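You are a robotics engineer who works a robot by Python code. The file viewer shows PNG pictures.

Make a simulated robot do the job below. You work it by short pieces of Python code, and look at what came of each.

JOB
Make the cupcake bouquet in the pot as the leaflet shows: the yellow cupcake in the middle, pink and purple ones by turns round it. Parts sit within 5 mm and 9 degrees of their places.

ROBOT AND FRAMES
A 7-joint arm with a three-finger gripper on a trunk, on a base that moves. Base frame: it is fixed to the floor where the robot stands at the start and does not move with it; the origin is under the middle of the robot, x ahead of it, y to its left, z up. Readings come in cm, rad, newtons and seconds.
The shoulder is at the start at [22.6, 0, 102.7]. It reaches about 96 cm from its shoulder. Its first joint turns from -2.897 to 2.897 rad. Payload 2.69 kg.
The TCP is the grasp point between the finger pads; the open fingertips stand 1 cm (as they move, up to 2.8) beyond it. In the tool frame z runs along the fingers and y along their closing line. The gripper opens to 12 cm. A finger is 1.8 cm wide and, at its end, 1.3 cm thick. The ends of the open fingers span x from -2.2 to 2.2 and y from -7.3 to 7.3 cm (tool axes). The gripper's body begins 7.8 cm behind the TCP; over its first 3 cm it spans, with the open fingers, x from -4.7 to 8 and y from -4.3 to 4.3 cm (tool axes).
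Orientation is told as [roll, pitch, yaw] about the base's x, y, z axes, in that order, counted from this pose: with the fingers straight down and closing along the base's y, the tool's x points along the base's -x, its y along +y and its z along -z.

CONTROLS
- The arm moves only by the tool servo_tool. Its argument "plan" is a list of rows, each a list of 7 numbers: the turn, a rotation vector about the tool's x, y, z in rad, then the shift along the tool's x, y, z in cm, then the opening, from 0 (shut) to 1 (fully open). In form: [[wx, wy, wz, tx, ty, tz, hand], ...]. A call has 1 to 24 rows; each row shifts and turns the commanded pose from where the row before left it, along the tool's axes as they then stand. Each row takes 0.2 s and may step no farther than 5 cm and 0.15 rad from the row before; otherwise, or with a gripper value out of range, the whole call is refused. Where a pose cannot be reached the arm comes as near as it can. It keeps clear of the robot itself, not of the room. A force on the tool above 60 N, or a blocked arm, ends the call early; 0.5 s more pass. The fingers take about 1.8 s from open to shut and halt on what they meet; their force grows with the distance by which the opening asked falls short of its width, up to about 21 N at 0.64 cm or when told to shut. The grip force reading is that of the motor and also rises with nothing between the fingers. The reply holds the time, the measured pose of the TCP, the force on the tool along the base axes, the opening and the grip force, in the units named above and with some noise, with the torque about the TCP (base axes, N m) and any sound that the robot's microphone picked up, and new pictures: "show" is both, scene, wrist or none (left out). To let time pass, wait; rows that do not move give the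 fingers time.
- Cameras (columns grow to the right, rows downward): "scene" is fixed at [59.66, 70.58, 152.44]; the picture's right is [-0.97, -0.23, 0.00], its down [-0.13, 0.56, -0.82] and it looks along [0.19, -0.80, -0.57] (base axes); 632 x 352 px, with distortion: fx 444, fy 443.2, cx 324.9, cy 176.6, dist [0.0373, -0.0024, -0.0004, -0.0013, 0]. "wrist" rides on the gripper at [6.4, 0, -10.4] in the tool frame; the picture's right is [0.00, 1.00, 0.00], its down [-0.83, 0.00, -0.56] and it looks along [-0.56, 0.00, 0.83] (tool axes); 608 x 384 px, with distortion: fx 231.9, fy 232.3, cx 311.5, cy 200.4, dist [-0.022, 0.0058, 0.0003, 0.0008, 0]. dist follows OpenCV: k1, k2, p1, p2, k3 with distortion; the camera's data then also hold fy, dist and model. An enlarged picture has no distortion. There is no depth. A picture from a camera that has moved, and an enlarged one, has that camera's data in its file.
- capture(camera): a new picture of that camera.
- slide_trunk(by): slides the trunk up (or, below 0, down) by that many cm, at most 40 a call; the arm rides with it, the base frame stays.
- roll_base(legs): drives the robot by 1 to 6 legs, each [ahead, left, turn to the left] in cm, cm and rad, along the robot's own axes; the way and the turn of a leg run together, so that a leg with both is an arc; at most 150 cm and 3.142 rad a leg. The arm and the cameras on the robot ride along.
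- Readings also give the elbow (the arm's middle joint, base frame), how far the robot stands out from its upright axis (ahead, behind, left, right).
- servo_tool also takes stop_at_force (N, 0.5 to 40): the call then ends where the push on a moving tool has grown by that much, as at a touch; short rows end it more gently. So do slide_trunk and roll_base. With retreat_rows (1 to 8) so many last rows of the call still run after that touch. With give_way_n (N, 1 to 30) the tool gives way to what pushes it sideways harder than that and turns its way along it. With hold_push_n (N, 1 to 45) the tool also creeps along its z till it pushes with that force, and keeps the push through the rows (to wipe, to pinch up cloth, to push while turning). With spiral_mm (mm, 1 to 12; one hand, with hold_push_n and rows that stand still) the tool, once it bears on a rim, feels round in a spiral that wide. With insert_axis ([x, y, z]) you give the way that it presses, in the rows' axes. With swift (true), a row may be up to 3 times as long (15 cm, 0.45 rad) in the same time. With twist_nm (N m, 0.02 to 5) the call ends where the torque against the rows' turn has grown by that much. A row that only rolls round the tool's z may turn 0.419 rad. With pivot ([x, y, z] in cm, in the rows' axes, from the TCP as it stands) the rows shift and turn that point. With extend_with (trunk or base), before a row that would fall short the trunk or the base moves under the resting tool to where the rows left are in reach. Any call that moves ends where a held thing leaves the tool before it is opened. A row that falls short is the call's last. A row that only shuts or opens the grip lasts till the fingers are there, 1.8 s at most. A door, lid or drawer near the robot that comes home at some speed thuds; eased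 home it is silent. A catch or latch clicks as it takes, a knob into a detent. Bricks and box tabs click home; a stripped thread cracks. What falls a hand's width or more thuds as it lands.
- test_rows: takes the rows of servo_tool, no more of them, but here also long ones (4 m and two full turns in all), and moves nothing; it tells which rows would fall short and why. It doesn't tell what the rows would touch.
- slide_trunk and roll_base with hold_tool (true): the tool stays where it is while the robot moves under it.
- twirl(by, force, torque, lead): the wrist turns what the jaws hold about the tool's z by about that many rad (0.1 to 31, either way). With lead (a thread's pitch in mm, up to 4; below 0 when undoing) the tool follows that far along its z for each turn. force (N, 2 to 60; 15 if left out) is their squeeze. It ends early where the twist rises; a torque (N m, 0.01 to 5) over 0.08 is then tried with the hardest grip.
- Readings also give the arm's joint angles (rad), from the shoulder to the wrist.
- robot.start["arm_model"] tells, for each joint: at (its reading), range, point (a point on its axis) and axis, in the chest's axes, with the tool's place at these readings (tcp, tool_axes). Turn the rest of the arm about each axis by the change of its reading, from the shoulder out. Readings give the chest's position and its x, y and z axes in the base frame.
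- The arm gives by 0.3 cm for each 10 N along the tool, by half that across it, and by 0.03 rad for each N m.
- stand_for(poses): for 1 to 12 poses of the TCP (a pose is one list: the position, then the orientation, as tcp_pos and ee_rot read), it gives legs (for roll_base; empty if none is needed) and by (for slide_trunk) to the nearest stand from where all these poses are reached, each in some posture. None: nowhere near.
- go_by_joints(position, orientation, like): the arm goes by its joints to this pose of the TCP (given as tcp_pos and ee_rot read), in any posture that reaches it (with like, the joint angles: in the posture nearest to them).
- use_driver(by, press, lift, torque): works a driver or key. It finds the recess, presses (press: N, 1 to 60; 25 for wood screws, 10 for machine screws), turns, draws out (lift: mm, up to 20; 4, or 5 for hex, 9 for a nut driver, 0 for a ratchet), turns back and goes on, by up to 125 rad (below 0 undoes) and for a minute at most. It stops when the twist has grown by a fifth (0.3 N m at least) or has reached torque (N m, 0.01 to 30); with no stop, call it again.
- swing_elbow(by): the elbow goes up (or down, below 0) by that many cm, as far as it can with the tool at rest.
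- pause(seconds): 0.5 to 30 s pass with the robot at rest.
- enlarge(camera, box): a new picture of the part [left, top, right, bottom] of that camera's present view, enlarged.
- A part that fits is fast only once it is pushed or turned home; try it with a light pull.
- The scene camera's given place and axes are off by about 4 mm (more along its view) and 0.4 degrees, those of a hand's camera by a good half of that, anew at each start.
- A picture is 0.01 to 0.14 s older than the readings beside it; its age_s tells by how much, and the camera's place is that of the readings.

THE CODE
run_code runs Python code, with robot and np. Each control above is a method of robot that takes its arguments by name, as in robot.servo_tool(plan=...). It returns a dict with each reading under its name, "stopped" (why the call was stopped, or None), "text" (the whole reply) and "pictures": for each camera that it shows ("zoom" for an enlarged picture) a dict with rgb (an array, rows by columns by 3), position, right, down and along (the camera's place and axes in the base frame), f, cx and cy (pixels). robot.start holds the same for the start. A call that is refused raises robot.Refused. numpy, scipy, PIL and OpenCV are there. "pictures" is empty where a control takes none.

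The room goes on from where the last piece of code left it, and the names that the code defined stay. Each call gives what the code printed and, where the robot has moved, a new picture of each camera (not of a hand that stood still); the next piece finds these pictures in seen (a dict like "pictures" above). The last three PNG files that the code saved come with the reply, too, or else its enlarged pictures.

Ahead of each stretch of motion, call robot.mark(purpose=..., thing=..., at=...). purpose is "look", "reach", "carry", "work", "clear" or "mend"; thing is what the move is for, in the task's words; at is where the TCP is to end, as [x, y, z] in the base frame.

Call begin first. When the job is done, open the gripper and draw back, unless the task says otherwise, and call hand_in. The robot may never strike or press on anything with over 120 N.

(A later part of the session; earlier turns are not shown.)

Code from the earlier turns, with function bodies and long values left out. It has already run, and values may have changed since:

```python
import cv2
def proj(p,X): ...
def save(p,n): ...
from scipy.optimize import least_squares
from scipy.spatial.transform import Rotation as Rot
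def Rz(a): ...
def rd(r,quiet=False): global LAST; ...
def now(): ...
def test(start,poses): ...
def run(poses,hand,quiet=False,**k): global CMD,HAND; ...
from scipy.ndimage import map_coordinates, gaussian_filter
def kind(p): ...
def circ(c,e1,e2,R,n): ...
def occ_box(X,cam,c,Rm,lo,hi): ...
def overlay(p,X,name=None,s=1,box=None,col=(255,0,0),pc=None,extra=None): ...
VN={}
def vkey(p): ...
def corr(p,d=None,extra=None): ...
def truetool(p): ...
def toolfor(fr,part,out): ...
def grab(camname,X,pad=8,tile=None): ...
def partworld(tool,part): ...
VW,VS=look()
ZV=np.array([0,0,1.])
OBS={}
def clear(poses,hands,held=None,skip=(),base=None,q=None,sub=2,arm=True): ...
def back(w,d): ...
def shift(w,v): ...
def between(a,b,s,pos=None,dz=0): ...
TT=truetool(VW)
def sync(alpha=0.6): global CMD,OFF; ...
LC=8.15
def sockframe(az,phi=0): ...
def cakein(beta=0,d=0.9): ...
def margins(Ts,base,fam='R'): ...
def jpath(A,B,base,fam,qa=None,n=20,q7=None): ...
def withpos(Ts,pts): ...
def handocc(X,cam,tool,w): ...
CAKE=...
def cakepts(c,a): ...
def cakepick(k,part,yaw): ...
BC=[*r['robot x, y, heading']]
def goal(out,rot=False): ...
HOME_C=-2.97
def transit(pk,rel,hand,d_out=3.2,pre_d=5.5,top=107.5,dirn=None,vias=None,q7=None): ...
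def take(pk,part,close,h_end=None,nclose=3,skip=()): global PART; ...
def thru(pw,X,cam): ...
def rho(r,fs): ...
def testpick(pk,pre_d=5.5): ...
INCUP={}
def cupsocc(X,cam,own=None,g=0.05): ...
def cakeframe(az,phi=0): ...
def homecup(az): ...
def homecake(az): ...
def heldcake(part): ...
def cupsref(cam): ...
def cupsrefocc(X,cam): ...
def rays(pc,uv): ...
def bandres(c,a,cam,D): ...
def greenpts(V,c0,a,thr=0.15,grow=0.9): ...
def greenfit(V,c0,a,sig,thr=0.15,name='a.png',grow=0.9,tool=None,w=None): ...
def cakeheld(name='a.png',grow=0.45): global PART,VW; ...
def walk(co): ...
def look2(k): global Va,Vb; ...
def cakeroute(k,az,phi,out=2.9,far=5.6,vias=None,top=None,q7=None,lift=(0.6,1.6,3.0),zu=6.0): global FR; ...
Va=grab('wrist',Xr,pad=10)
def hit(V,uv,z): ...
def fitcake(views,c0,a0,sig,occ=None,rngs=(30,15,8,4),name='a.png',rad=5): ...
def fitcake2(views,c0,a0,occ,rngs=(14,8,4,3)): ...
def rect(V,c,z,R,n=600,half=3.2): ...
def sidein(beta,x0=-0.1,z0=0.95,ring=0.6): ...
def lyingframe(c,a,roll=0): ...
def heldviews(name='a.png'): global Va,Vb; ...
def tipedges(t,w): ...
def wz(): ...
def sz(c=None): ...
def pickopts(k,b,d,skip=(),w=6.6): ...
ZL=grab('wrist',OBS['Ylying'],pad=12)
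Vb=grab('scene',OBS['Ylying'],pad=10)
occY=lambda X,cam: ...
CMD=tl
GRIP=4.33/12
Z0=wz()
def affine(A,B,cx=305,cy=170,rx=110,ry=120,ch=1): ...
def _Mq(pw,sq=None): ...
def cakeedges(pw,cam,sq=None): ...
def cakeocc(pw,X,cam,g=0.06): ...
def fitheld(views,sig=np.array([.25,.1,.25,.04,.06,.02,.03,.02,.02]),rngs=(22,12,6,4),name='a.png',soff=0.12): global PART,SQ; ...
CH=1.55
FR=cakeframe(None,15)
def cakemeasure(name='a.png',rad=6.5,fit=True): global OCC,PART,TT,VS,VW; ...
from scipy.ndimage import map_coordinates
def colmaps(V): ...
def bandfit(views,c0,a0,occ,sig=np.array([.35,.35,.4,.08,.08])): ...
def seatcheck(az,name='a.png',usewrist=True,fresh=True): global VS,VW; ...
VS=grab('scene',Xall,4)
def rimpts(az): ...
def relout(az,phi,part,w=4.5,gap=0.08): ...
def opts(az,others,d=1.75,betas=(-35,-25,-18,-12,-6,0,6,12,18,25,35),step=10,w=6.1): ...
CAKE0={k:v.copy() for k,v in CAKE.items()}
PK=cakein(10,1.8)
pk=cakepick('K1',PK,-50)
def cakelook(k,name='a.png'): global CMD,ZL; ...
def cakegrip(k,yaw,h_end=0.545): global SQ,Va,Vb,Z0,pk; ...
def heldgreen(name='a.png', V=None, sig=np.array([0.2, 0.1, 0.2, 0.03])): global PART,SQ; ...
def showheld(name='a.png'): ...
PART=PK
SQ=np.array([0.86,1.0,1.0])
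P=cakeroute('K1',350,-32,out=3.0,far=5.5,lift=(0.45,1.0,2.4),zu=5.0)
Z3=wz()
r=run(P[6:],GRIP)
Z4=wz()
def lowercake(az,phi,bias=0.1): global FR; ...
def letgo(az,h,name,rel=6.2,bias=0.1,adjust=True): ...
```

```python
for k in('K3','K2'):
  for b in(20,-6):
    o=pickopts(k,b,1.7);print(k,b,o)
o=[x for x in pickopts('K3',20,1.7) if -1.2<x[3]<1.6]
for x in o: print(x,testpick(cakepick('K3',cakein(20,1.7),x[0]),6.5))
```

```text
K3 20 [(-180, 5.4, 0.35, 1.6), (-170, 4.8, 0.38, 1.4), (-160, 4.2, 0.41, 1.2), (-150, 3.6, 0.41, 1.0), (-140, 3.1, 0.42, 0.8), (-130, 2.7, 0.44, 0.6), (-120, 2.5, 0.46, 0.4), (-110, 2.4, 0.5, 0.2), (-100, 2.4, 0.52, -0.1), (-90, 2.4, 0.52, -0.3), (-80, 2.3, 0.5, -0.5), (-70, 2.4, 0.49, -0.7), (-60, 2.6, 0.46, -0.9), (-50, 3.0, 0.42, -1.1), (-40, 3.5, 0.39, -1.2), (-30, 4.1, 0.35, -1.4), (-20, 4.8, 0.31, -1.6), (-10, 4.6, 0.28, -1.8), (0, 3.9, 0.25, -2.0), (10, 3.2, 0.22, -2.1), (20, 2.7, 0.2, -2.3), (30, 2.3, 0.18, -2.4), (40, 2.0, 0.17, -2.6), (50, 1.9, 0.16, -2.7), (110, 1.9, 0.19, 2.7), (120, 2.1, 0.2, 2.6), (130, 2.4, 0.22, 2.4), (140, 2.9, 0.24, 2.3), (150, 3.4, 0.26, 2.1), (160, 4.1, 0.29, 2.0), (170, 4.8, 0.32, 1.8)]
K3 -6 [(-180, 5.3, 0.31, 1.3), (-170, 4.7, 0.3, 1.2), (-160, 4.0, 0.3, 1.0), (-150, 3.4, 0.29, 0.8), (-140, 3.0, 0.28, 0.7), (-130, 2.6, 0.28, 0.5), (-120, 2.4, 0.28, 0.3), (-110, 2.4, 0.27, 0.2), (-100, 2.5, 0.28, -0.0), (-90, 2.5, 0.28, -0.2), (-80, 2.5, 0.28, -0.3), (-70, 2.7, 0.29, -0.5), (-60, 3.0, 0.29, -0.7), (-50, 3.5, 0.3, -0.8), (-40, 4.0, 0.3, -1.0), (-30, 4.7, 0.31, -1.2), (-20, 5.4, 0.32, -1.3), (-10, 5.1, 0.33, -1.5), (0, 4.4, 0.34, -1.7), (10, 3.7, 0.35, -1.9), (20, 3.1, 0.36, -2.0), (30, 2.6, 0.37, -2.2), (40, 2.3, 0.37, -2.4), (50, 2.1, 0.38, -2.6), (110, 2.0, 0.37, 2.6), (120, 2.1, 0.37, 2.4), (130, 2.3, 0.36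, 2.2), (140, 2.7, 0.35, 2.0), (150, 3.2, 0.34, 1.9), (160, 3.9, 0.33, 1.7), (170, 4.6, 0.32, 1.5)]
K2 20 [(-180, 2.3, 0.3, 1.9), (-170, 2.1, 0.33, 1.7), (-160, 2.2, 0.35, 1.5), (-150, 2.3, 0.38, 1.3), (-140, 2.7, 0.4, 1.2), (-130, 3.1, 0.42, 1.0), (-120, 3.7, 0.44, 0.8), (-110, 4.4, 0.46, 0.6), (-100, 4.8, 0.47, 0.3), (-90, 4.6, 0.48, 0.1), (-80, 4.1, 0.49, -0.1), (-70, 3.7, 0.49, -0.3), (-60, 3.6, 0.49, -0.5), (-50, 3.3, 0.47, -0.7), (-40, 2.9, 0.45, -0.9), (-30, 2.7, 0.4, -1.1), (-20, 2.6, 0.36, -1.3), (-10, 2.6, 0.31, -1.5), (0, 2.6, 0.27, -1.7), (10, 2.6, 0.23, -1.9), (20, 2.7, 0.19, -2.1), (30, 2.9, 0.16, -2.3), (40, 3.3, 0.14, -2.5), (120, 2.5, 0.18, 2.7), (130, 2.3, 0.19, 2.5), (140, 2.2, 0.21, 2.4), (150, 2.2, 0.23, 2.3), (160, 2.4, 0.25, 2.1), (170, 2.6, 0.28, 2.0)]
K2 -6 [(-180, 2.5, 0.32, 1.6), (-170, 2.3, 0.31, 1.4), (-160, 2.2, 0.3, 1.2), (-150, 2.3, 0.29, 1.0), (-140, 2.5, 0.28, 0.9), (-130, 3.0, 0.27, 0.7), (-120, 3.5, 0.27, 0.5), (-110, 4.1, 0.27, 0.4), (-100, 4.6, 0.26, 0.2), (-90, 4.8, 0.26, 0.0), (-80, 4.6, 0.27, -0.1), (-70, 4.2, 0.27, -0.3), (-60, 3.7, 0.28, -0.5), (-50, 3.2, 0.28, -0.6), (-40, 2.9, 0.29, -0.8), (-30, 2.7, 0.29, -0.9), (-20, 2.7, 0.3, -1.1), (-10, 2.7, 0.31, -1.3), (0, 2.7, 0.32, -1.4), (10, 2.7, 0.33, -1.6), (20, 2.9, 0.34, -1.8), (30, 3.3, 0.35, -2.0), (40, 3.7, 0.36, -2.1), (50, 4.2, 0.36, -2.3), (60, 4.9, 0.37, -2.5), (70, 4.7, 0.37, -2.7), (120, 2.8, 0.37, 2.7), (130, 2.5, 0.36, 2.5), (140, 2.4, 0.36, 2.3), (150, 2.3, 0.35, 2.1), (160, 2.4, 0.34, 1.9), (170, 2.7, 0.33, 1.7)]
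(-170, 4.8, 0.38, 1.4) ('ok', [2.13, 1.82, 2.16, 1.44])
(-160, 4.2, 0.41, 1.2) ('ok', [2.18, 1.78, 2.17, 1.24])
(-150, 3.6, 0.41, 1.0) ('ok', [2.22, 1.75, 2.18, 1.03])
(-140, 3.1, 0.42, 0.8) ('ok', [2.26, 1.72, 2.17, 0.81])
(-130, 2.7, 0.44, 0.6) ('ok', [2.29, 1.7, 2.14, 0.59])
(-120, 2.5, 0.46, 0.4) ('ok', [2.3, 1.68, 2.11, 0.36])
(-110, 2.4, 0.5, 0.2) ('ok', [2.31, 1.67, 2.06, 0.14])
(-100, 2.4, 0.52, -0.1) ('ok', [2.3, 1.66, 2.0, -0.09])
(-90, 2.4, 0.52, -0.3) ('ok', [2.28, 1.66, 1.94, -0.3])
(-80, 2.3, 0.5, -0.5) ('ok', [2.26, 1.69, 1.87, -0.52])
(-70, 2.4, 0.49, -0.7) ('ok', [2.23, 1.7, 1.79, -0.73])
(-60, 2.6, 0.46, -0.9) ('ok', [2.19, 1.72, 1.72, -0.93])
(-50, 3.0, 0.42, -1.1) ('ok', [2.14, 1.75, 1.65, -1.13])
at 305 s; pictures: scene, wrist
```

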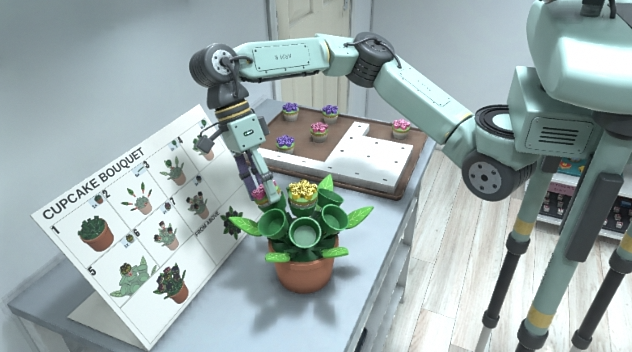

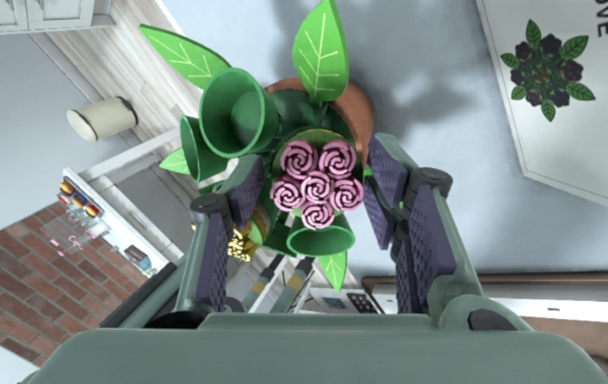

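```python
for y in(-180,-160,-140,-100,-80): print('K3',y,testpick(cakepick('K3',cakein(-6,1.7),y),6.5))
def pretest(k,b,yaw,az,phi,vias,far=5.0,d=1.6):
    pt=cakein(b,d);pk_=cakepick(k,pt,yaw);F=cakeframe(az,phi);u=shift(pk_,[0,0,5]);w1=toolfor(F,pt,far);qa=margins([u],BC)[1][0]
    Ts,qb=jpath(u,w1,BC,'R',qa=qa,n=12);t0=u[0]+u[1]@pt[0];t1=w1[0]+w1[1]@pt[0]
    Ts=[(p-R@pt[0],R) for p,R in withpos(Ts,[t0,t0+(t1-t0)*[.1,.1,0]+[0,0,4.5]]+[np.array(v,float) for v in vias]+[t1])]
    m,Q=margins(Ts+[toolfor(F,pt,3),toolfor(F,pt,0.8)],BC);a_=shift(CMD,[0,0,5])
    print(b,phi,'margins',m.round(2),test(CMD,[a_,between(a_,u,0.5),u,pk_]+Ts+[toolfor(F,pt,3),toolfor(F,pt,0.8)])[:200])
    clear(Ts+[toolfor(F,pt,3),toolfor(F,pt,0.9)],4.5/12,held=heldcake(pt),skip=[k,'C@%s'%az],arm=False,sub=4)
for b in(16,20):
    pretest('K2',b,-105,110,-133,[(74,-6,106.5),(70.5,7,107.5)])
```

```text
K3 -180 ('ok', [1.98, 1.87, 1.65, 1.28])
K3 -160 ('ok', [1.96, 1.89, 1.63, 0.94])
K3 -140 ('ok', [1.94, 1.9, 1.63, 0.61])
K3 -100 ('ok', [1.92, 1.91, 1.68, -0.04])
K3 -80 ('ok', [1.93, 1.91, 1.72, -0.36])
16 -133 margins [0.46 0.41 0.37 0.33 0.28 0.24 0.2  0.16 0.12 0.08 0.05 0.04 0.05 0.07 0.1 ] every row is in reach
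  clear {'hand': {('C@50'): (1.26, 14), ('C@None'): (1.46, 14), ('K@None'): (1.93, 14), ('L@140'): (2.58, 14)}, 'part': {('C@50'): (1.99, 14), ('C@170'): (2.03, 14), ('K@None'): (2.38, 11), ('C@None'): (2.38, 14)}, 'arm': {}}
20 -133 margins [0.49 0.44 0.4  0.36 0.32 0.27 0.23 0.18 0.14 0.11 0.08 0.07 0.08 0.1  0.13] every row is in reach
  clear {'hand': {('C@50'): (1.22, 14), ('C@None'): (1.53, 14), ('K@None'): (1.99, 14), ('L@140'): (2.53, 14)}, 'part': {('C@50'): (1.99, 14), ('C@170'): (2.03, 14), ('C@None'): (2.38, 14), ('K@None'): (2.39, 11)}, 'arm': {}}
at 305 s; pictures: scene, wrist
```

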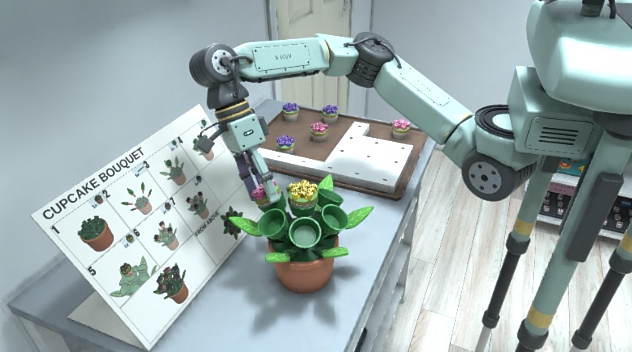

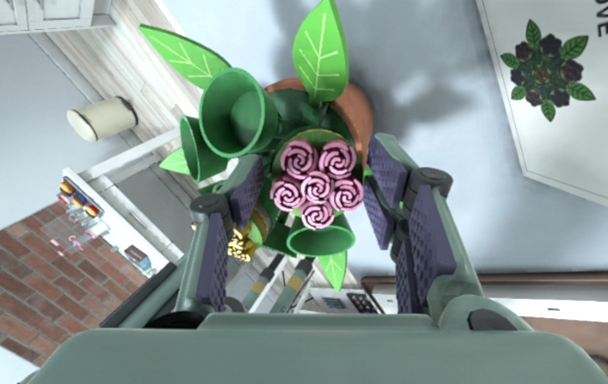

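```python
def cakelook(k,name='a.png'):
    global ZL,CMD
    ZL=grab('wrist',OBS[k],pad=14);VN.pop(vkey(ZL),None);t=truetool(ZL)
    c=greenfit(ZL,CAKE0[k],ZV,np.array([.4,.4,.1]),name=name,grow=0.75);CAKE[k]=c;OBS[k]=cakepts(c,ZV)
    e=CMD[0]-t[0];print('true',t[0],'reading',LAST['tcp_pos'],'centre',c,'in tool',t[1].T@(c-t[0]));CMD=(t[0]+e*[0.3,0.3,0.45]+[0,0,0.06],t[1])
def cakegrip(k,yaw,h_end=0.55):
    global pk,Z0,SQ,Va,Vb
    pk=cakepick(k,PK,yaw);t=test(CMD,[back(pk,3.2),pk,shift(pk,[0,0,4])]);assert t.startswith('every'),t
    r=take(pk,PK,GRIP,h_end,nclose=6,skip=[k]);Z0=wz()
    t=now();pw=partworld(t,PART);Xp=cakepts(pw[0],pw[1][:,2]);Va=grab('wrist',Xp,pad=10);Vb=grab('scene',Xp,pad=10);SQ=np.array([0.86,1.0,1.0]);heldgreen()
PK=cakein(17,1.68);pk=cakepick('K2',PK,-105)
go=transit(pk,6.2/12,0.6,d_out=4.0,pre_d=6.5,vias=[np.array([88.5,-8,108.5])])
```

```text
16 every row is in reach
  ik err 0.0 margin 0.1 q end [ 1.6   1.74 -1.38  1.75 -1.49  1.45  0.42] elbow zmin 109.0
  clear {'hand': {('K@350'): (0.27, 0), ('C@350'): (1.12, 0), ('K@None'): (1.81, 0), ('C@50'): (1.82, 0)}, 'part': {}, 'arm': {}}
at 305 s; pictures: scene, wrist
```

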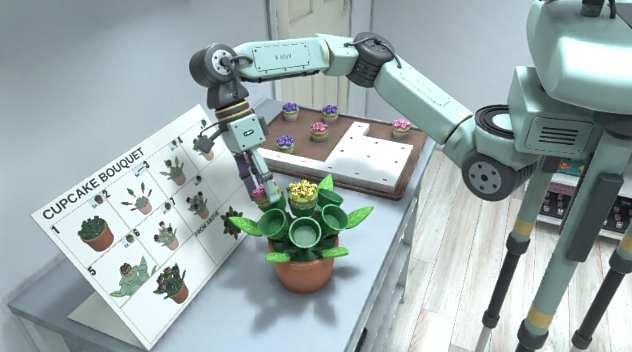

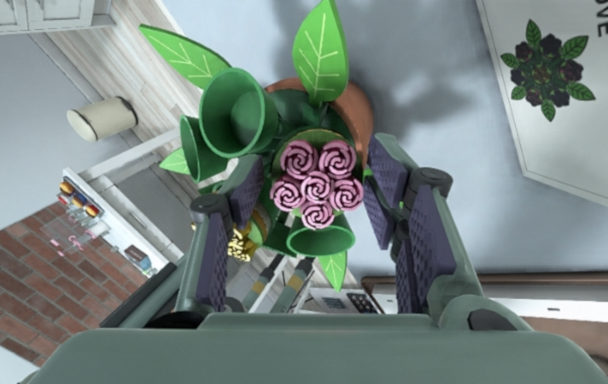

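```python
go('first pink cupcake','second pink cupcake')
cakelook('K2')
```

```text
at [ 88.048   5.952 105.856] miss [-0.282 -0.126 -0.066] rot miss mrad [-2. -2. -5.] 
stop: None | t 310.0 tcp [86.25, -44.96, 93.13] rot [0.003, 0.3, 2.875] F [1.3, -0.8, -0.3] M [0.02, 0.02, -0.03] w 7.24 gf 0.1
   q [1.632, 1.834, -1.457, 1.758, -1.414, 1.36, 0.417] elbow [43.6, -44.51, 112.47] base [20.02, -9.73, -0.011] chest [32.5, -9.76, 102.68]
    ["joints allow a turn about the tool's z of: [2.269, -3.316]"]
   at [ 86.461 -44.915  93.115] miss [-0.22   0.021  0.043] rot miss mrad [-4. -1. -6.] 
green fit n 351 inliers 351 sectors of 12: 11 dx [ 0.257 -0.153  0.021]
true [ 86.461 -44.915  93.115] reading [86.25, -44.96, 93.13] centre [ 89.017 -45.647  86.051] in tool [0.46  0.005 7.533]
at 310 s; pictures: scene, wrist, a.png
```

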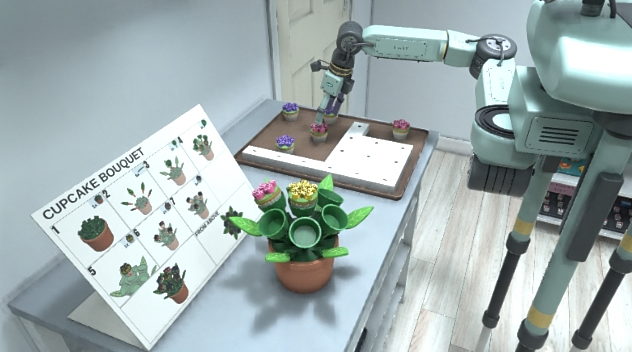

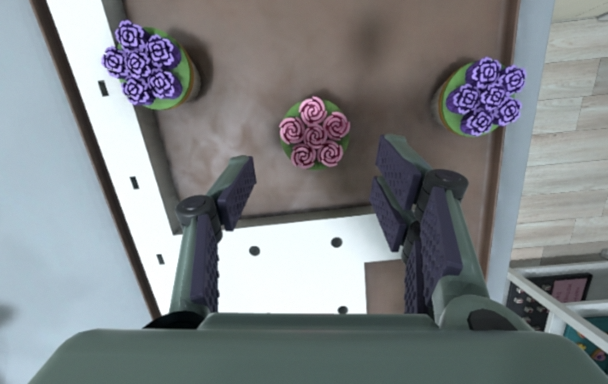

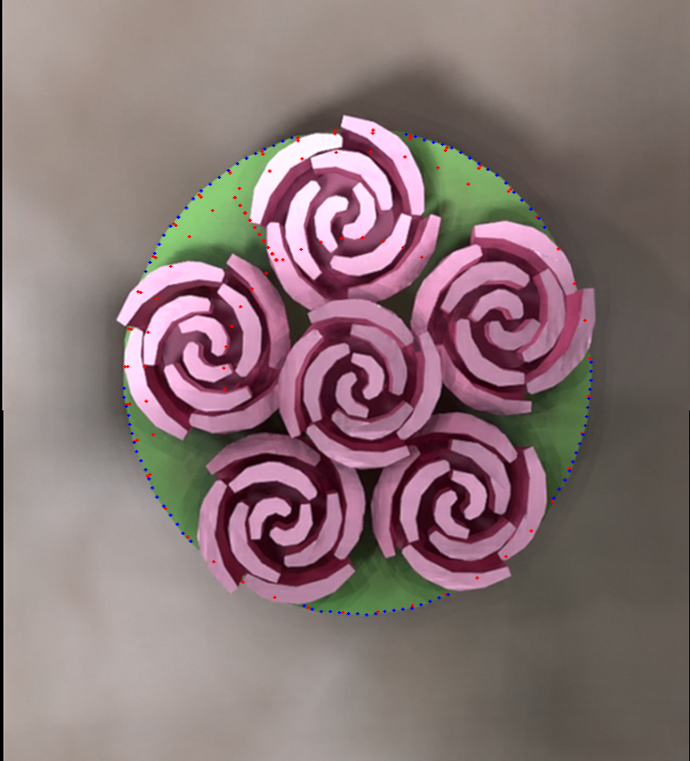

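```python
cakegrip('K2',-105)
```

```text
clear {'hand': {('table'): (1.91, 4), ('U2'): (4.52, 3), ('foam'): (5.07, 4), ('U1'): (5.15, 4)}, 'part': {}, 'arm': {}}
stop: None | t 313.2 tcp [88.45, -45.66, 86.76] rot [-0.003, 0.296, 2.881] F [-0.2, 0.8, 1.9] M [0.02, 0.02, 0.01] w 4.51 gf 3.3
   q [1.573, 1.756, -1.562, 1.719, -1.503, 1.279, 0.417] elbow [45.58, -45.54, 109.44] base [20.03, -9.73, -0.011] chest [32.5, -9.75, 102.68]
    ['mean force: [0.22, -0.06, 1.16]', "joints allow a turn about the tool's z of: [2.618, -3.316]"]
   at [ 88.478 -45.552  86.872] miss [-0.295  0.029 -0.005] rot miss mrad [1. 0. 1.] 
held outline n 306 inl 276 dx [0.08 0.01 0.03 0.  ] tips under frosting top 1.75
at 313 s; pictures: scene, wrist, a.png
```

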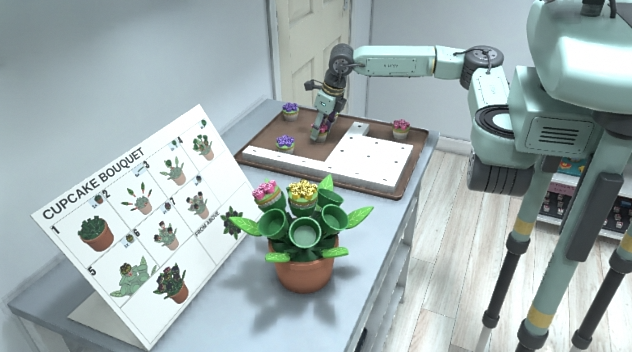

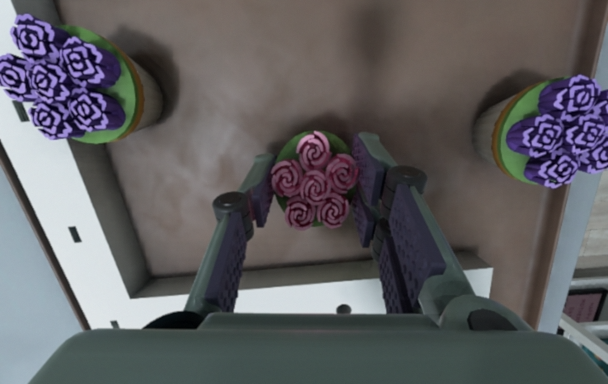

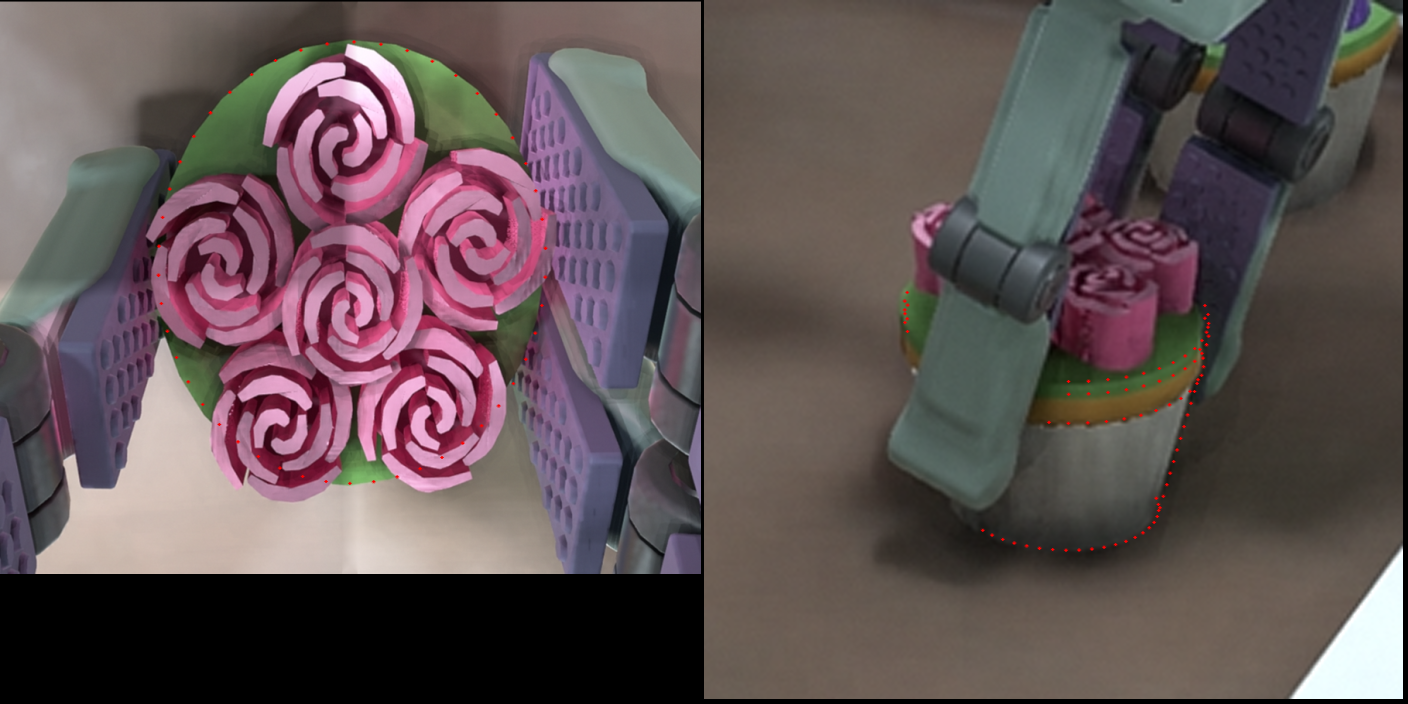

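```python
sync();t0=CMD[0]+CMD[1]@PART[0]
P=cakeroute('K2',110,-133,out=3.0,far=5.0,lift=(0.45,1.0,2.4),zu=5.0,vias=[t0+[-1.8,5,9.5],np.array([74,-6,106.8]),np.array([70.5,7,107.7])])
robot.mark(purpose='carry',thing='pink cupcake to the left cup',at=list(map(float,toolfor(FR,PART,0.9)[0])))
r=run(P[:2],GRIP);Z1=wz();print(affine(Z0,Z1,300,200,110,125,0))
```

```text
25 every row is in reach
  ik err 0.06 margin 0.0 q end [ 0.21  2.09 -1.27  1.91 -1.23  1.92  0.51] elbow zmin 110.0
  clear {'hand': {('C@110'): (2.16, 22), ('K@None'): (2.5, 20), ('C@None'): (3.04, 22), ('C@50'): (3.12, 22)}, 'part': {('C@110'): (1.27, 22), ('K@None'): (2.5, 19), ('table'): (2.61, 0), ('C@170'): (2.72, 19)}, 'arm': {}}
[[88.9, -45.7, 86.5], [88.9, -45.7, 87.0], [88.9, -45.7, 88.4], [88.9, -45.7, 89.7], [88.7, -45.2, 92.3], [87.7, -42.2, 94.5], [86.5, -39.1, 96.4], [85.3, -35.9, 98.0], [84.0, -32.6, 99.5], [82.7, -29.3, 100.9], [81.3, -25.9, 102.2], [80.0, -22.5, 103.3], [78.6, -19.1, 104.3], [77.3, -15.6, 105.2], [76.0, -12.1, 105.9], [74.8, -8.5, 106.5], [73.6, -4.9, 106.9], [72.4, -1.4, 107.3], [71.3, 2.3, 107.5], [70.6, 6.0, 107.7], [70.9, 9.8, 107.5], [72.1, 13.4, 106.9], [74.0, 16.6, 106.2], [75.4, 17.7, 104.7], [75.5, 16.9, 103.6]]
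stop: None | t 313.9 tcp [88.43, -45.71, 87.78] rot [-0.002, 0.295, 2.879] F [-0.8, -0.9, -0.5] M [0.01, 0.02, 0.0] w 4.55 gf 3.7
   q [1.573, 1.768, -1.548, 1.712, -1.487, 1.293, 0.41] elbow [45.8, -45.21, 109.93] base [20.02, -9.73, -0.011] chest [32.51, -9.86, 102.66]
    ["joints allow a turn about the tool's z of: [2.618, -3.316]"]
   at [ 88.497 -45.659  87.694] miss [-0.091 -0.063 -0.146] rot miss mrad [-1.  1.  0.] 
(0.967, [[1.006, 0.001], [0.0, 1.0]], array([-0.1,  0.1]))
at 314 s; pictures: scene, wrist, 1719_zoom.png
```

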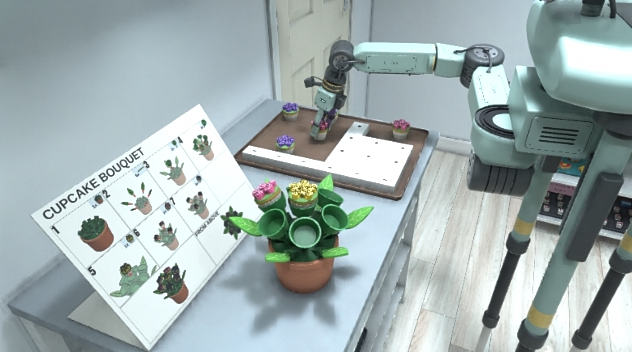

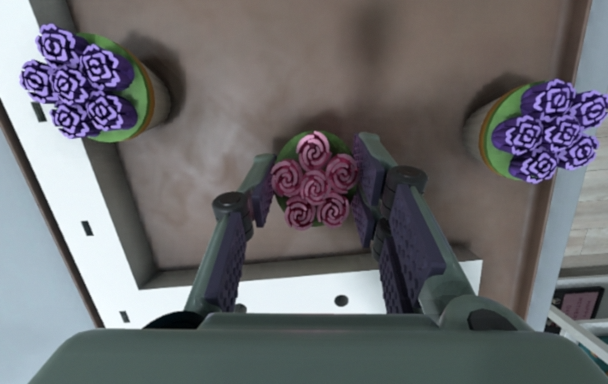

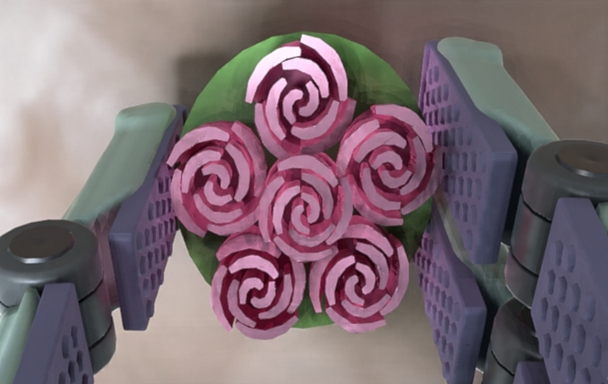

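```python
t=test(CMD,P[2:]+[toolfor(FR,PART,0.7)]);print(t);assert t.startswith('every')
r=run(P[2:],GRIP);Z4=wz();print(affine(Z1,Z4,300,200,110,125,0));save(np.hstack([Z1,Z4]),'b.png')
assert not r['stopped'];cakemeasure(fit=False)
```

```text
every row is in reach
stop: None | t 318.9 tcp [75.14, 16.92, 104.5] rot [0.344, -0.098, -1.933] F [0.1, 0.0, -1.0] M [0.0, -0.04, -0.01] w 4.53 gf 3.5
   q [0.237, 2.126, -1.279, 1.909, -1.208, 1.885, 0.489] elbow [72.32, -13.93, 122.27] base [20.02, -9.73, -0.011] chest [32.52, -9.88, 102.66]
    ["joints allow a turn about the tool's z of: [2.443, -3.491]"]
   at [ 75.275  16.985 104.425] miss [ 0.048 -0.074 -0.045] rot miss mrad [0. 5. 3.] 
(0.812, [[0.999, 0.0], [0.002, 0.997]], array([-0.1,  0.3]))
wrist reg shift [-7 -5] q 0.206 n 153 med 0.3 e [ 0.086  0.091 -0.107] [ 0.6 -0.3  0.7]
tip in socket frame [ 0.129 -0.072  3.045] tilt mrad [1. 3. 4.]
at 319 s; pictures: scene, wrist, b.png, a.png
```

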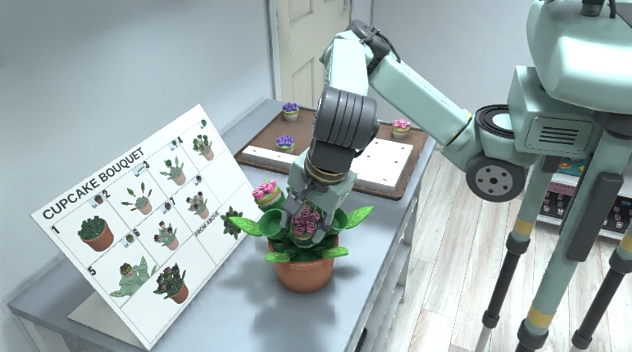

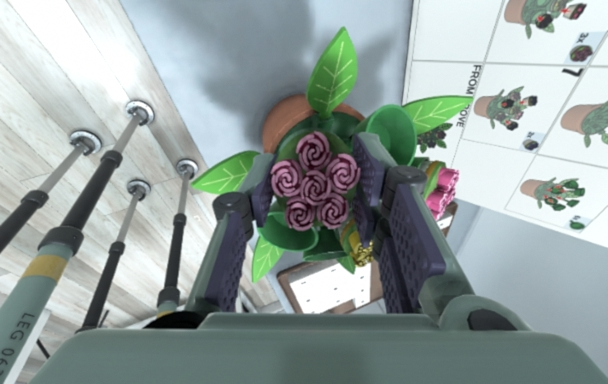

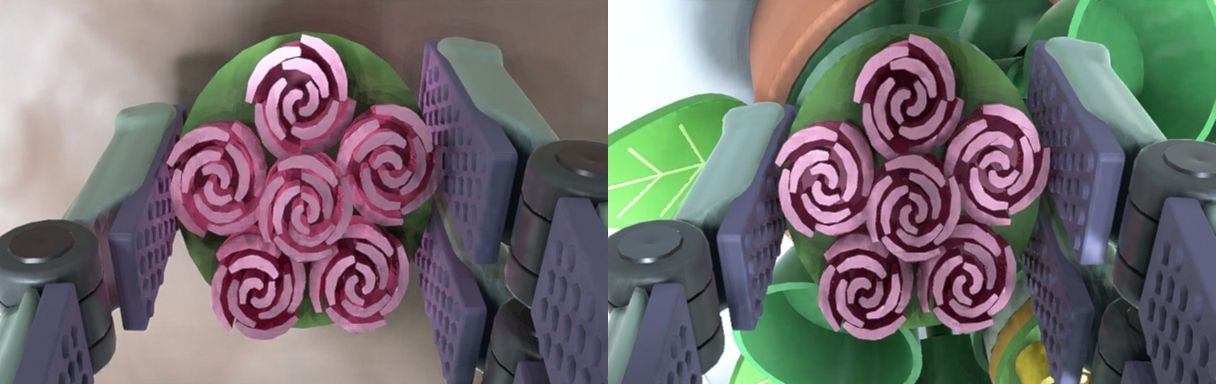

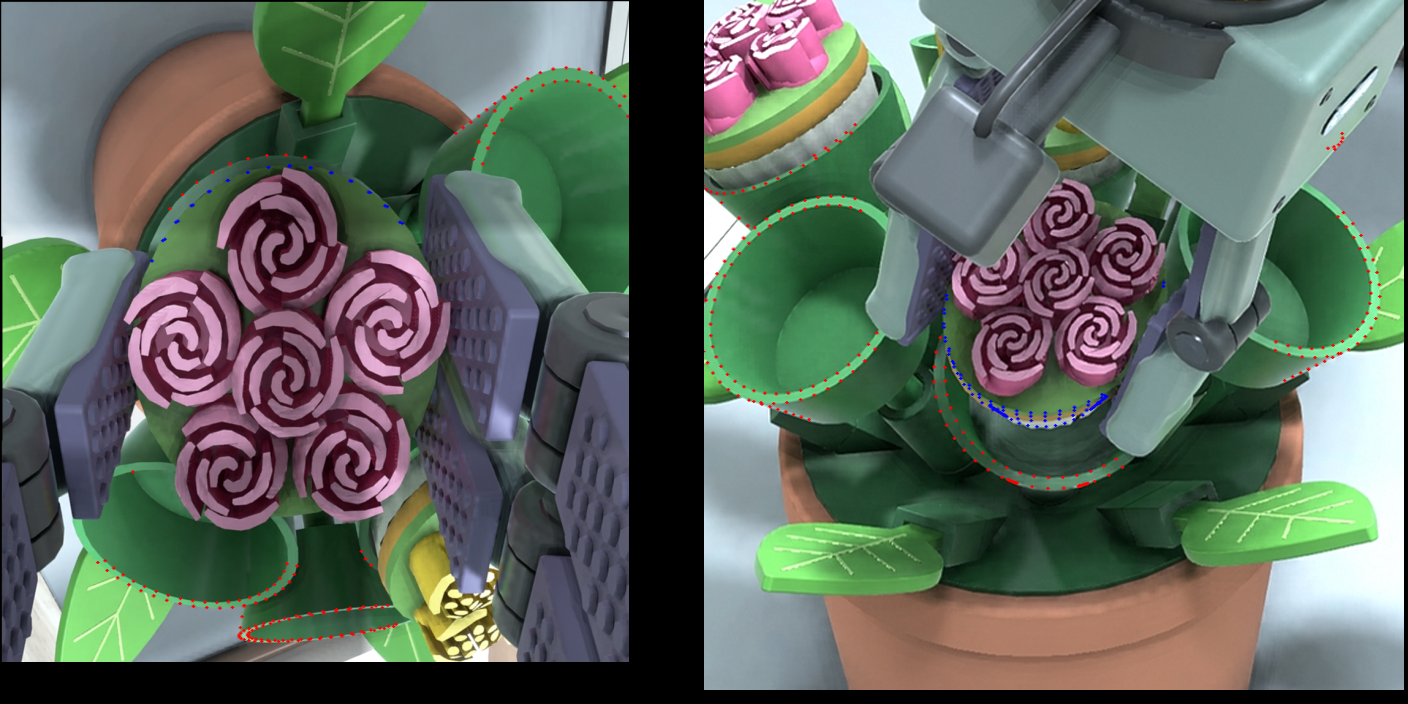

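```python
h=lowercake(110,-133,bias=0.15)
```

```text
release height 0.9
  clear {'hand': {('C@50'): (1.19, 6), ('C@None'): (1.34, 6), ('K@None'): (1.83, 6), ('L@140'): (2.49, 6)}, 'part': {}, 'arm': {}}
stop: None | t 320.5 tcp [75.37, 15.98, 102.67] rot [0.344, -0.098, -1.935] F [-0.1, -0.4, -0.3] M [0.0, 0.0, -0.01] w 4.53 gf 4.0
   q [0.269, 2.101, -1.293, 1.958, -1.229, 1.859, 0.499] elbow [72.95, -15.16, 121.82] base [20.03, -9.73, -0.011] chest [32.52, -9.87, 102.66]
    ["joints allow a turn about the tool's z of: [2.443, -3.491]"]
   at [ 75.522  15.958 102.564] miss [-0.029 -0.066 -0.055] rot miss mrad [ 5.  7. -1.] 
wrist reg shift [-14   3] q 0.141 n 128 med 0.43 e [-0.038  0.013 -0.064] [1.6 8.2 3.9]
tip in socket frame [ 0.013 -0.058  0.844] tilt mrad [ 3. -3.  0.]
at 321 s; pictures: scene, wrist, a.png
```

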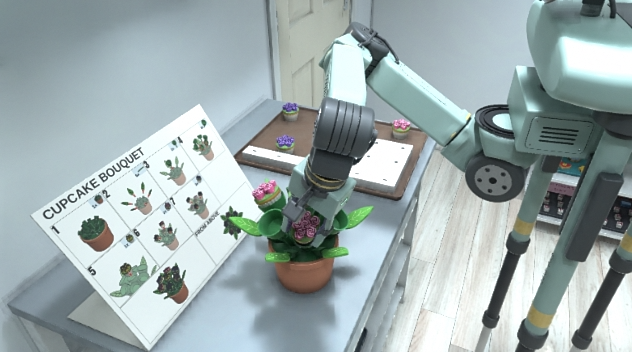

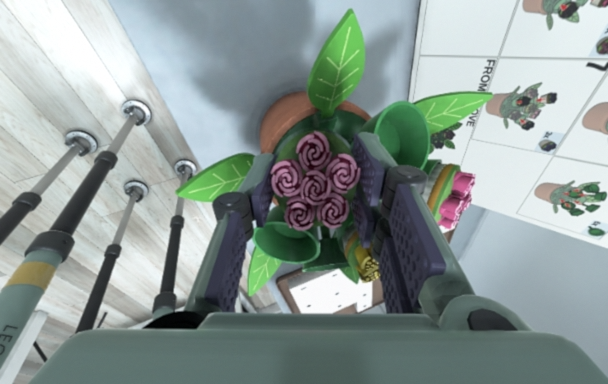

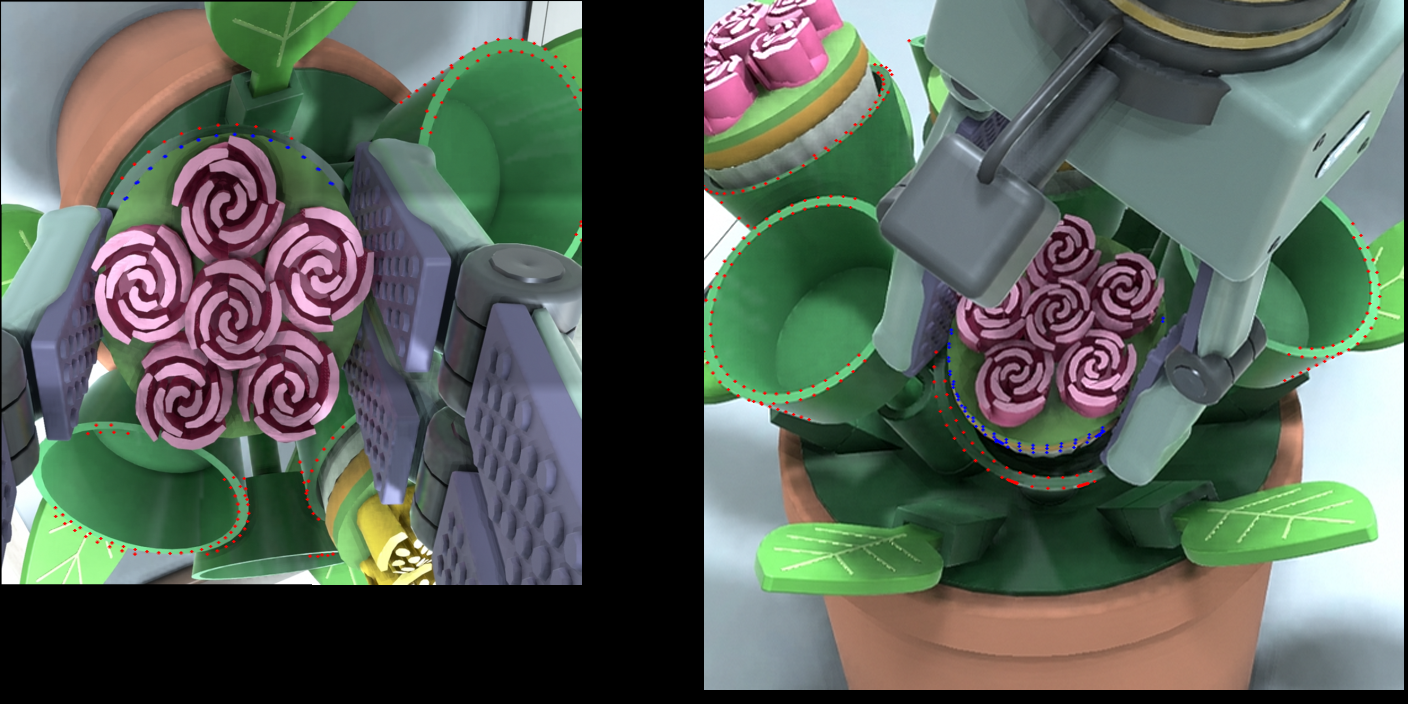

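```python
def letgo(az,h,name,rel=6.2,bias=0.1,adjust=False):
    g=shift(goal(h),-cakeframe(az,0)[1][:,0]*bias) if adjust else CMD;print('adjust',(g[0]-CMD[0]).round(2))
    robot.mark(purpose='clear',thing=name,at=list(map(float,g[0])))
    r=run([g,g,g],[GRIP,rel/12,rel/12]) if adjust else run([g,g],rel/12);seatcheck(az)
letgo(110,h,'second pink cupcake')
```

```text
adjust [0. 0. 0.]
stop: None | t 321.5 tcp [75.36, 15.98, 102.68] rot [0.353, -0.094, -1.934] F [0.8, -0.1, -0.7] M [0.0, 0.02, -0.01] w 6.16 gf 0.1
   q [0.271, 2.103, -1.292, 1.965, -1.234, 1.855, 0.504] elbow [72.85, -15.04, 121.61] base [20.03, -9.73, -0.011] chest [32.52, -9.87, 102.66]
    ['mean force: [-0.27, -0.1, -0.32]', "joints allow a turn about the tool's z of: [2.443, -3.491]"]
   at [ 75.505  16.018 102.752] miss [-0.046 -0.006  0.133] rot miss mrad [ 6. -1.  2.] 
wrist reg shift [-3  2] q 0.232 n 210 med 0.32 e [ 0.006 -0.07  -0.001] [-2.4  2.   1.8]
band fit [0.16 0.03 0.09] [2.8 0.5]
cake [ 75.91  15.73 101.08] axis [-0.201  0.549  0.811] elev 54.2 az 110.1 n [7, 64] med 0.51
seat offset in cup frame (out,tang,up) [0.18 0.05 0.15] tilt to cup deg [5.6 0.1] | to nominal [0.48 0.03 0.22] 7.7
at 322 s; pictures: scene, wrist, a.png
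```

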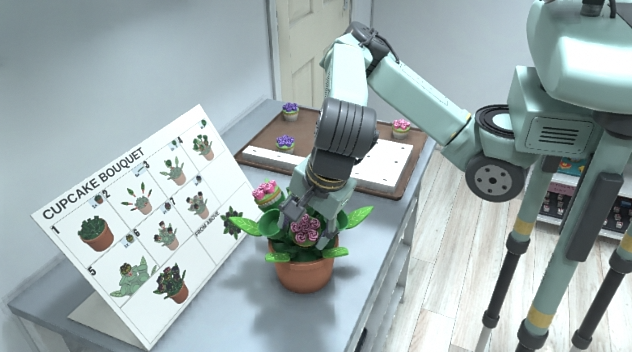

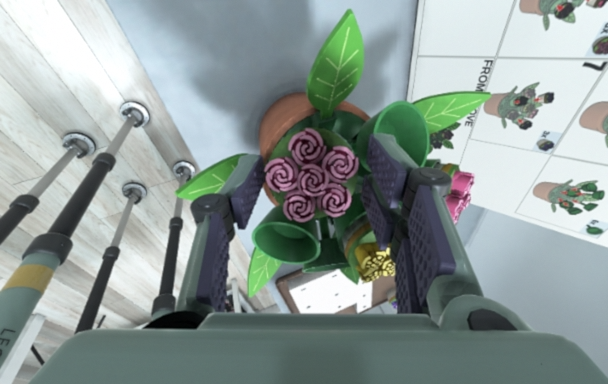

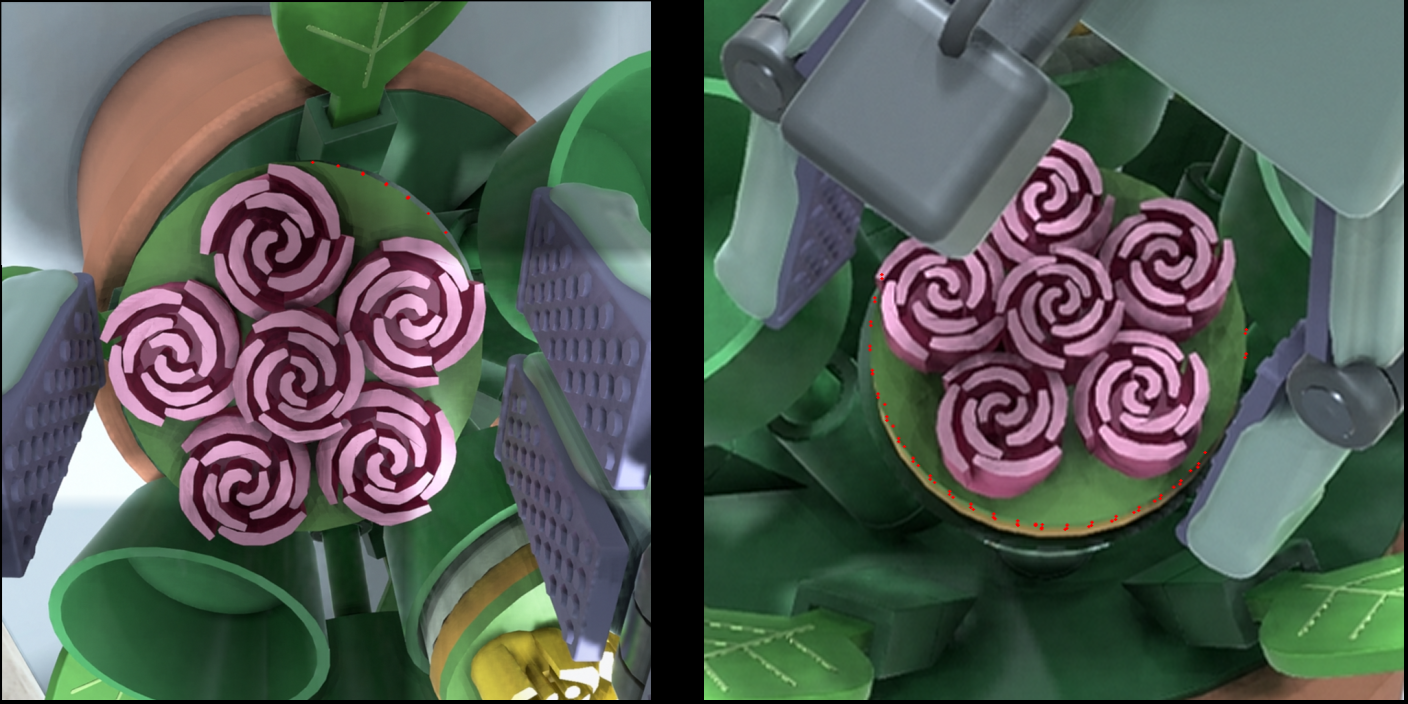

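```python
def frostmask(V):
    im=gaussian_filter(V['rgb'].astype(float),(0.8,0.8,0));R_,G_,B_=im[...,0],im[...,1]+3,im[...,2]
    return (R_/G_>0.58)&(R_/G_<0.88)&(B_/G_<0.68)&(R_>B_*1.03)
def frostpts(V,c0,a,occ,grow=0.4):
    pc=corr(V);cam=pc['position'];m=frostmask(V);yy,xx=np.nonzero(m);Dd=rays(pc,np.c_[xx,yy]);Y=cam+Dd*(((c0-cam)@a)/(Dd@a))[:,None]
    k=(bandres(c0,a,cam,Dd)<grow);k[k]=~occ(Y[k],cam);M=np.zeros(m.shape,np.uint8);M[yy[k],xx[k]]=1
    M=cv2.morphologyEx(M,cv2.MORPH_OPEN,np.ones((3,3),np.uint8));n,lab,st,_=cv2.connectedComponentsWithStats(M);M=np.isin(lab,[i for i in range(1,n) if st[i,4]>(150 if kind(V)=='w' else 40)]).astype(np.uint8)
    cs=np.vstack([q[:,0] for q in cv2.findContours(M,cv2.RETR_EXTERNAL,cv2.CHAIN_APPROX_NONE)[0]]);hull=cv2.convexHull(cs)
    uv=np.array([p for p in cs[::2] if cv2.pointPolygonTest(hull,(float(p[0]),float(p[1])),True)<1.3],float);return cam,rays(pc,uv),uv
def nimg(V,s):
    a=V['rgb'].astype(np.float32).mean(2) if True else None;pxcm=V['f']/(16 if kind(V)=='w' else 82)
    a=cv2.GaussianBlur(a,(0,0),max(0.7,s*pxcm));a=a-cv2.GaussianBlur(a,(0,0),0.3*pxcm);return a/np.sqrt(cv2.GaussianBlur(a*a,(0,0),0.4*pxcm)+9)
def topfit(az,Z,cZ,Rpick,views,Rnow,hF=1.4,name='a.png'):
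    # Z: picture of this cupcake upright on the tray at cZ; Rpick, Rnow: its frame then and (roughly) now
    g=np.arange(-2.3,2.31,0.04);U,W=np.meshgrid(g,g);k=np.hypot(U,W)<2.3;L=np.c_[U[k],W[k],np.full(k.sum(),hF)]
    c0,Rc=cakeframe(az);tl=truetool(views[0]) if kind(views[0])=='w' else now();w=LAST['grip_width'];occ=lambda X,cam:handocc(X,cam,tl,w+0.1)|occ_box(X,cam,tl[0],tl[1],[3,-2.6,-15],[9.8,2.6,-8.5])|occ_box(X,cam,tl[0],tl[1],[-4.9,-4.5,-20],[3.8,4.5,-7.6]) if np.linalg.norm(cam-tl[0])>30 else handocc(X,cam,tl,w+0.1)
    Fp=[frostpts(V,c0+Rc[:,0]*0.15,Rc[:,2],occ) for V in views];vis=[~occ(c0+L@Rnow.T,corr(V)['position']) for V in views]
    uz=proj(corr(Z),cZ+L@Rpick.T);x=np.zeros(6);x[:3]=Rc[:,0]*0.15;sig=np.array([.3,.3,.3,.1,.1,.1])
    pose=lambda x:(c0+x[:3],Rot.from_rotvec(x[3:]).as_matrix()@Rnow)
    for s_ in(0.12,0.06,0.03):
        T0=map_coordinates(nimg(Z,s_),[uz[:,1],uz[:,0]],order=1);I=[nimg(V,s_) for V in views]
        def f(x):
            c,R=pose(x);o=[]
            for V,im,v,(cam,Dd,uv) in zip(views,I,vis,Fp):
                u=proj(corr(V),c+L[v]@R.T);o+=[(map_coordinates(im,[u[:,1],u[:,0]],order=1)-T0[v])*0.25,rho((bandres(c,R[:,2],cam,Dd)-0.008)/0.015,2.0)*0.6]
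            return np.r_[np.concatenate(o),x/sig]
        x=least_squares(f,x,x_scale=sig*0.1,diff_step=None,max_nfev=25,jac=lambda x:np.stack([(f(x+np.eye(6)[i]*sig[i]*0.02)-f(x-np.eye(6)[i]*sig[i]*0.02))/(sig[i]*0.04) for i in range(6)],1)).x
    c,R=pose(x);ims=[]
    for V,im,v,(cam,Dd,uv) in zip(views,I,vis,Fp):
        u=proj(corr(V),c+L[v]@R.T);r_=bandres(c,R[:,2],cam,Dd);print(kind(V),'ncc',np.corrcoef(map_coordinates(im,[u[:,1],u[:,0]],order=1),T0[v])[0,1].round(2),'outline n',len(r_),'inl',int((np.abs(r_)<0.04).sum()))
        pc=corr(V);cc=proj(pc,c)[0];rp=4*pc['f']/((c-cam)@pc['along']);h_,w_=V['rgb'].shape[:2]
        im=overlay(V,circ(c,R[:,0],R[:,1],2.7,60)[0],None,700/(2*rp),[max(0,cc[0]-rp),max(0,cc[1]-rp),min(w_,cc[0]+rp),min(h_,cc[1]+rp)],extra=cam+Dd[::3]*15);o=np.zeros((704,704,3),np.uint8);o[:im.shape[0],:im.shape[1]]=im[:704,:704];ims.append(o)
    save(np.hstack(ims),name);cn,Rn=sockframe(az);cn=cn+Rn[:,2]*(LC+HOME_C+CH)
    print('seat offset in cup frame (out,tang,up)',(Rc.T@(c-c0)).round(2),'tilt to cup deg',np.degrees(Rc.T@R[:,2])[:2].round(1),'| to nominal',(Rn.T@(c-cn)).round(2),np.degrees(np.arccos(R[:,2]@Rn[:,2])).round(1));return c,R[:,2]
cZ=np.array([89.017,-45.647,86.051])
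for vs in([VW],[VW,VS]): res_=topfit(110,ZL,cZ,Rz(np.radians(-105)),vs,FR[1])
```

```text
w ncc 0.88 outline n 413 inl 413
seat offset in cup frame (out,tang,up) [ 0.15  0.06 -0.12] tilt to cup deg [ 0.2 -0.5] | to nominal [ 0.45  0.05 -0.05] 2.4
w ncc 0.88 outline n 413 inl 413
s ncc 0.87 outline n 104 inl 45
seat offset in cup frame (out,tang,up) [ 0.15  0.06 -0.1 ] tilt to cup deg [ 0.1 -0.6] | to nominal [ 0.45  0.04 -0.03] 2.2
at 322 s; pictures: a.png
```

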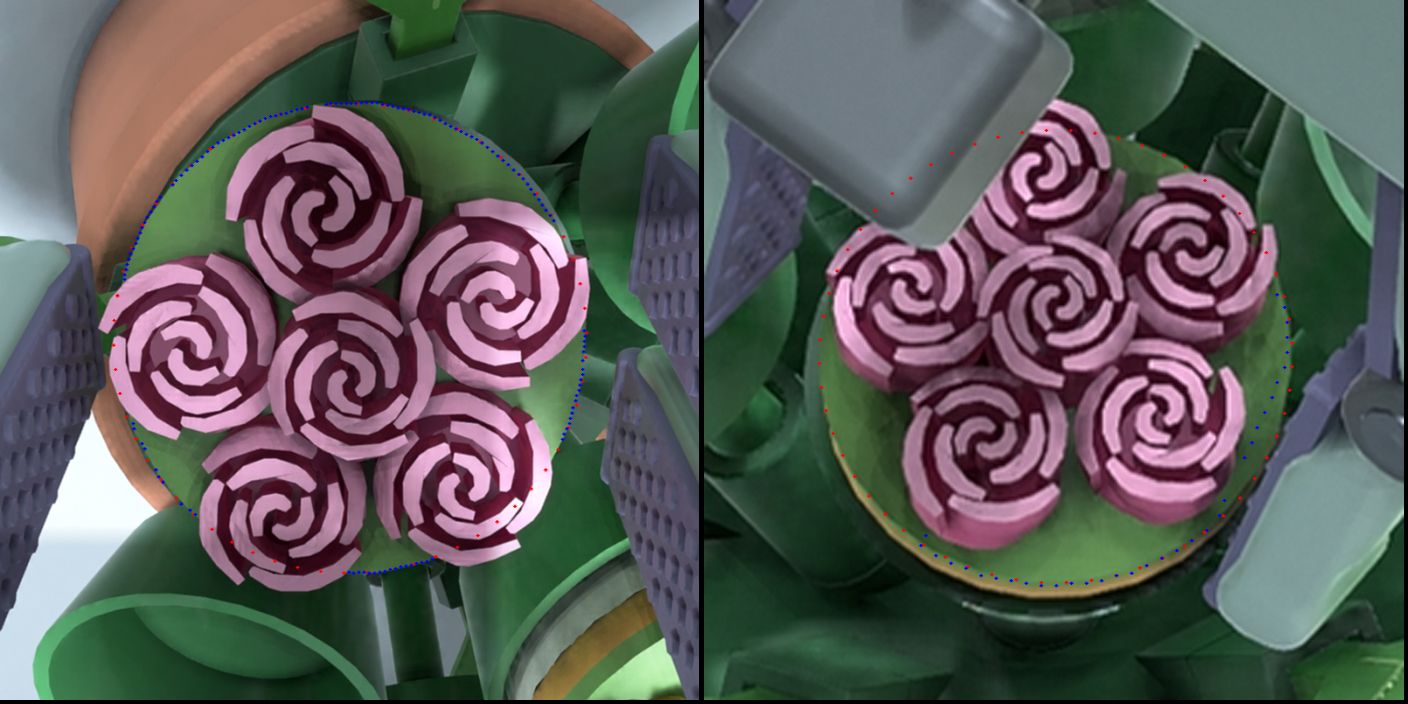

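```python
INCUP[110]=res_;OBS['K@110']=cakepts(*res_)
PK=cakein(-6,1.7);pk=cakepick('K3',PK,-165)
go=transit(pk,6.2/12,0.6,d_out=4.0,pre_d=6.5,vias=[np.array([70.5,8,109]),np.array([67,-12,107])])
```

```text
21 every row is in reach
  ik err 0.0 margin 0.01 q end [ 1.97  1.81 -1.42  1.68 -1.22  1.74  1.06] elbow zmin 112.0
  clear {'hand': {('K@110'): (0.25, 0), ('C@110'): (1.26, 0), ('K@None'): (1.68, 0), ('C@None'): (1.8, 0)}, 'part': {}, 'arm': {}}
at 322 s; pictures: scene, wrist
```

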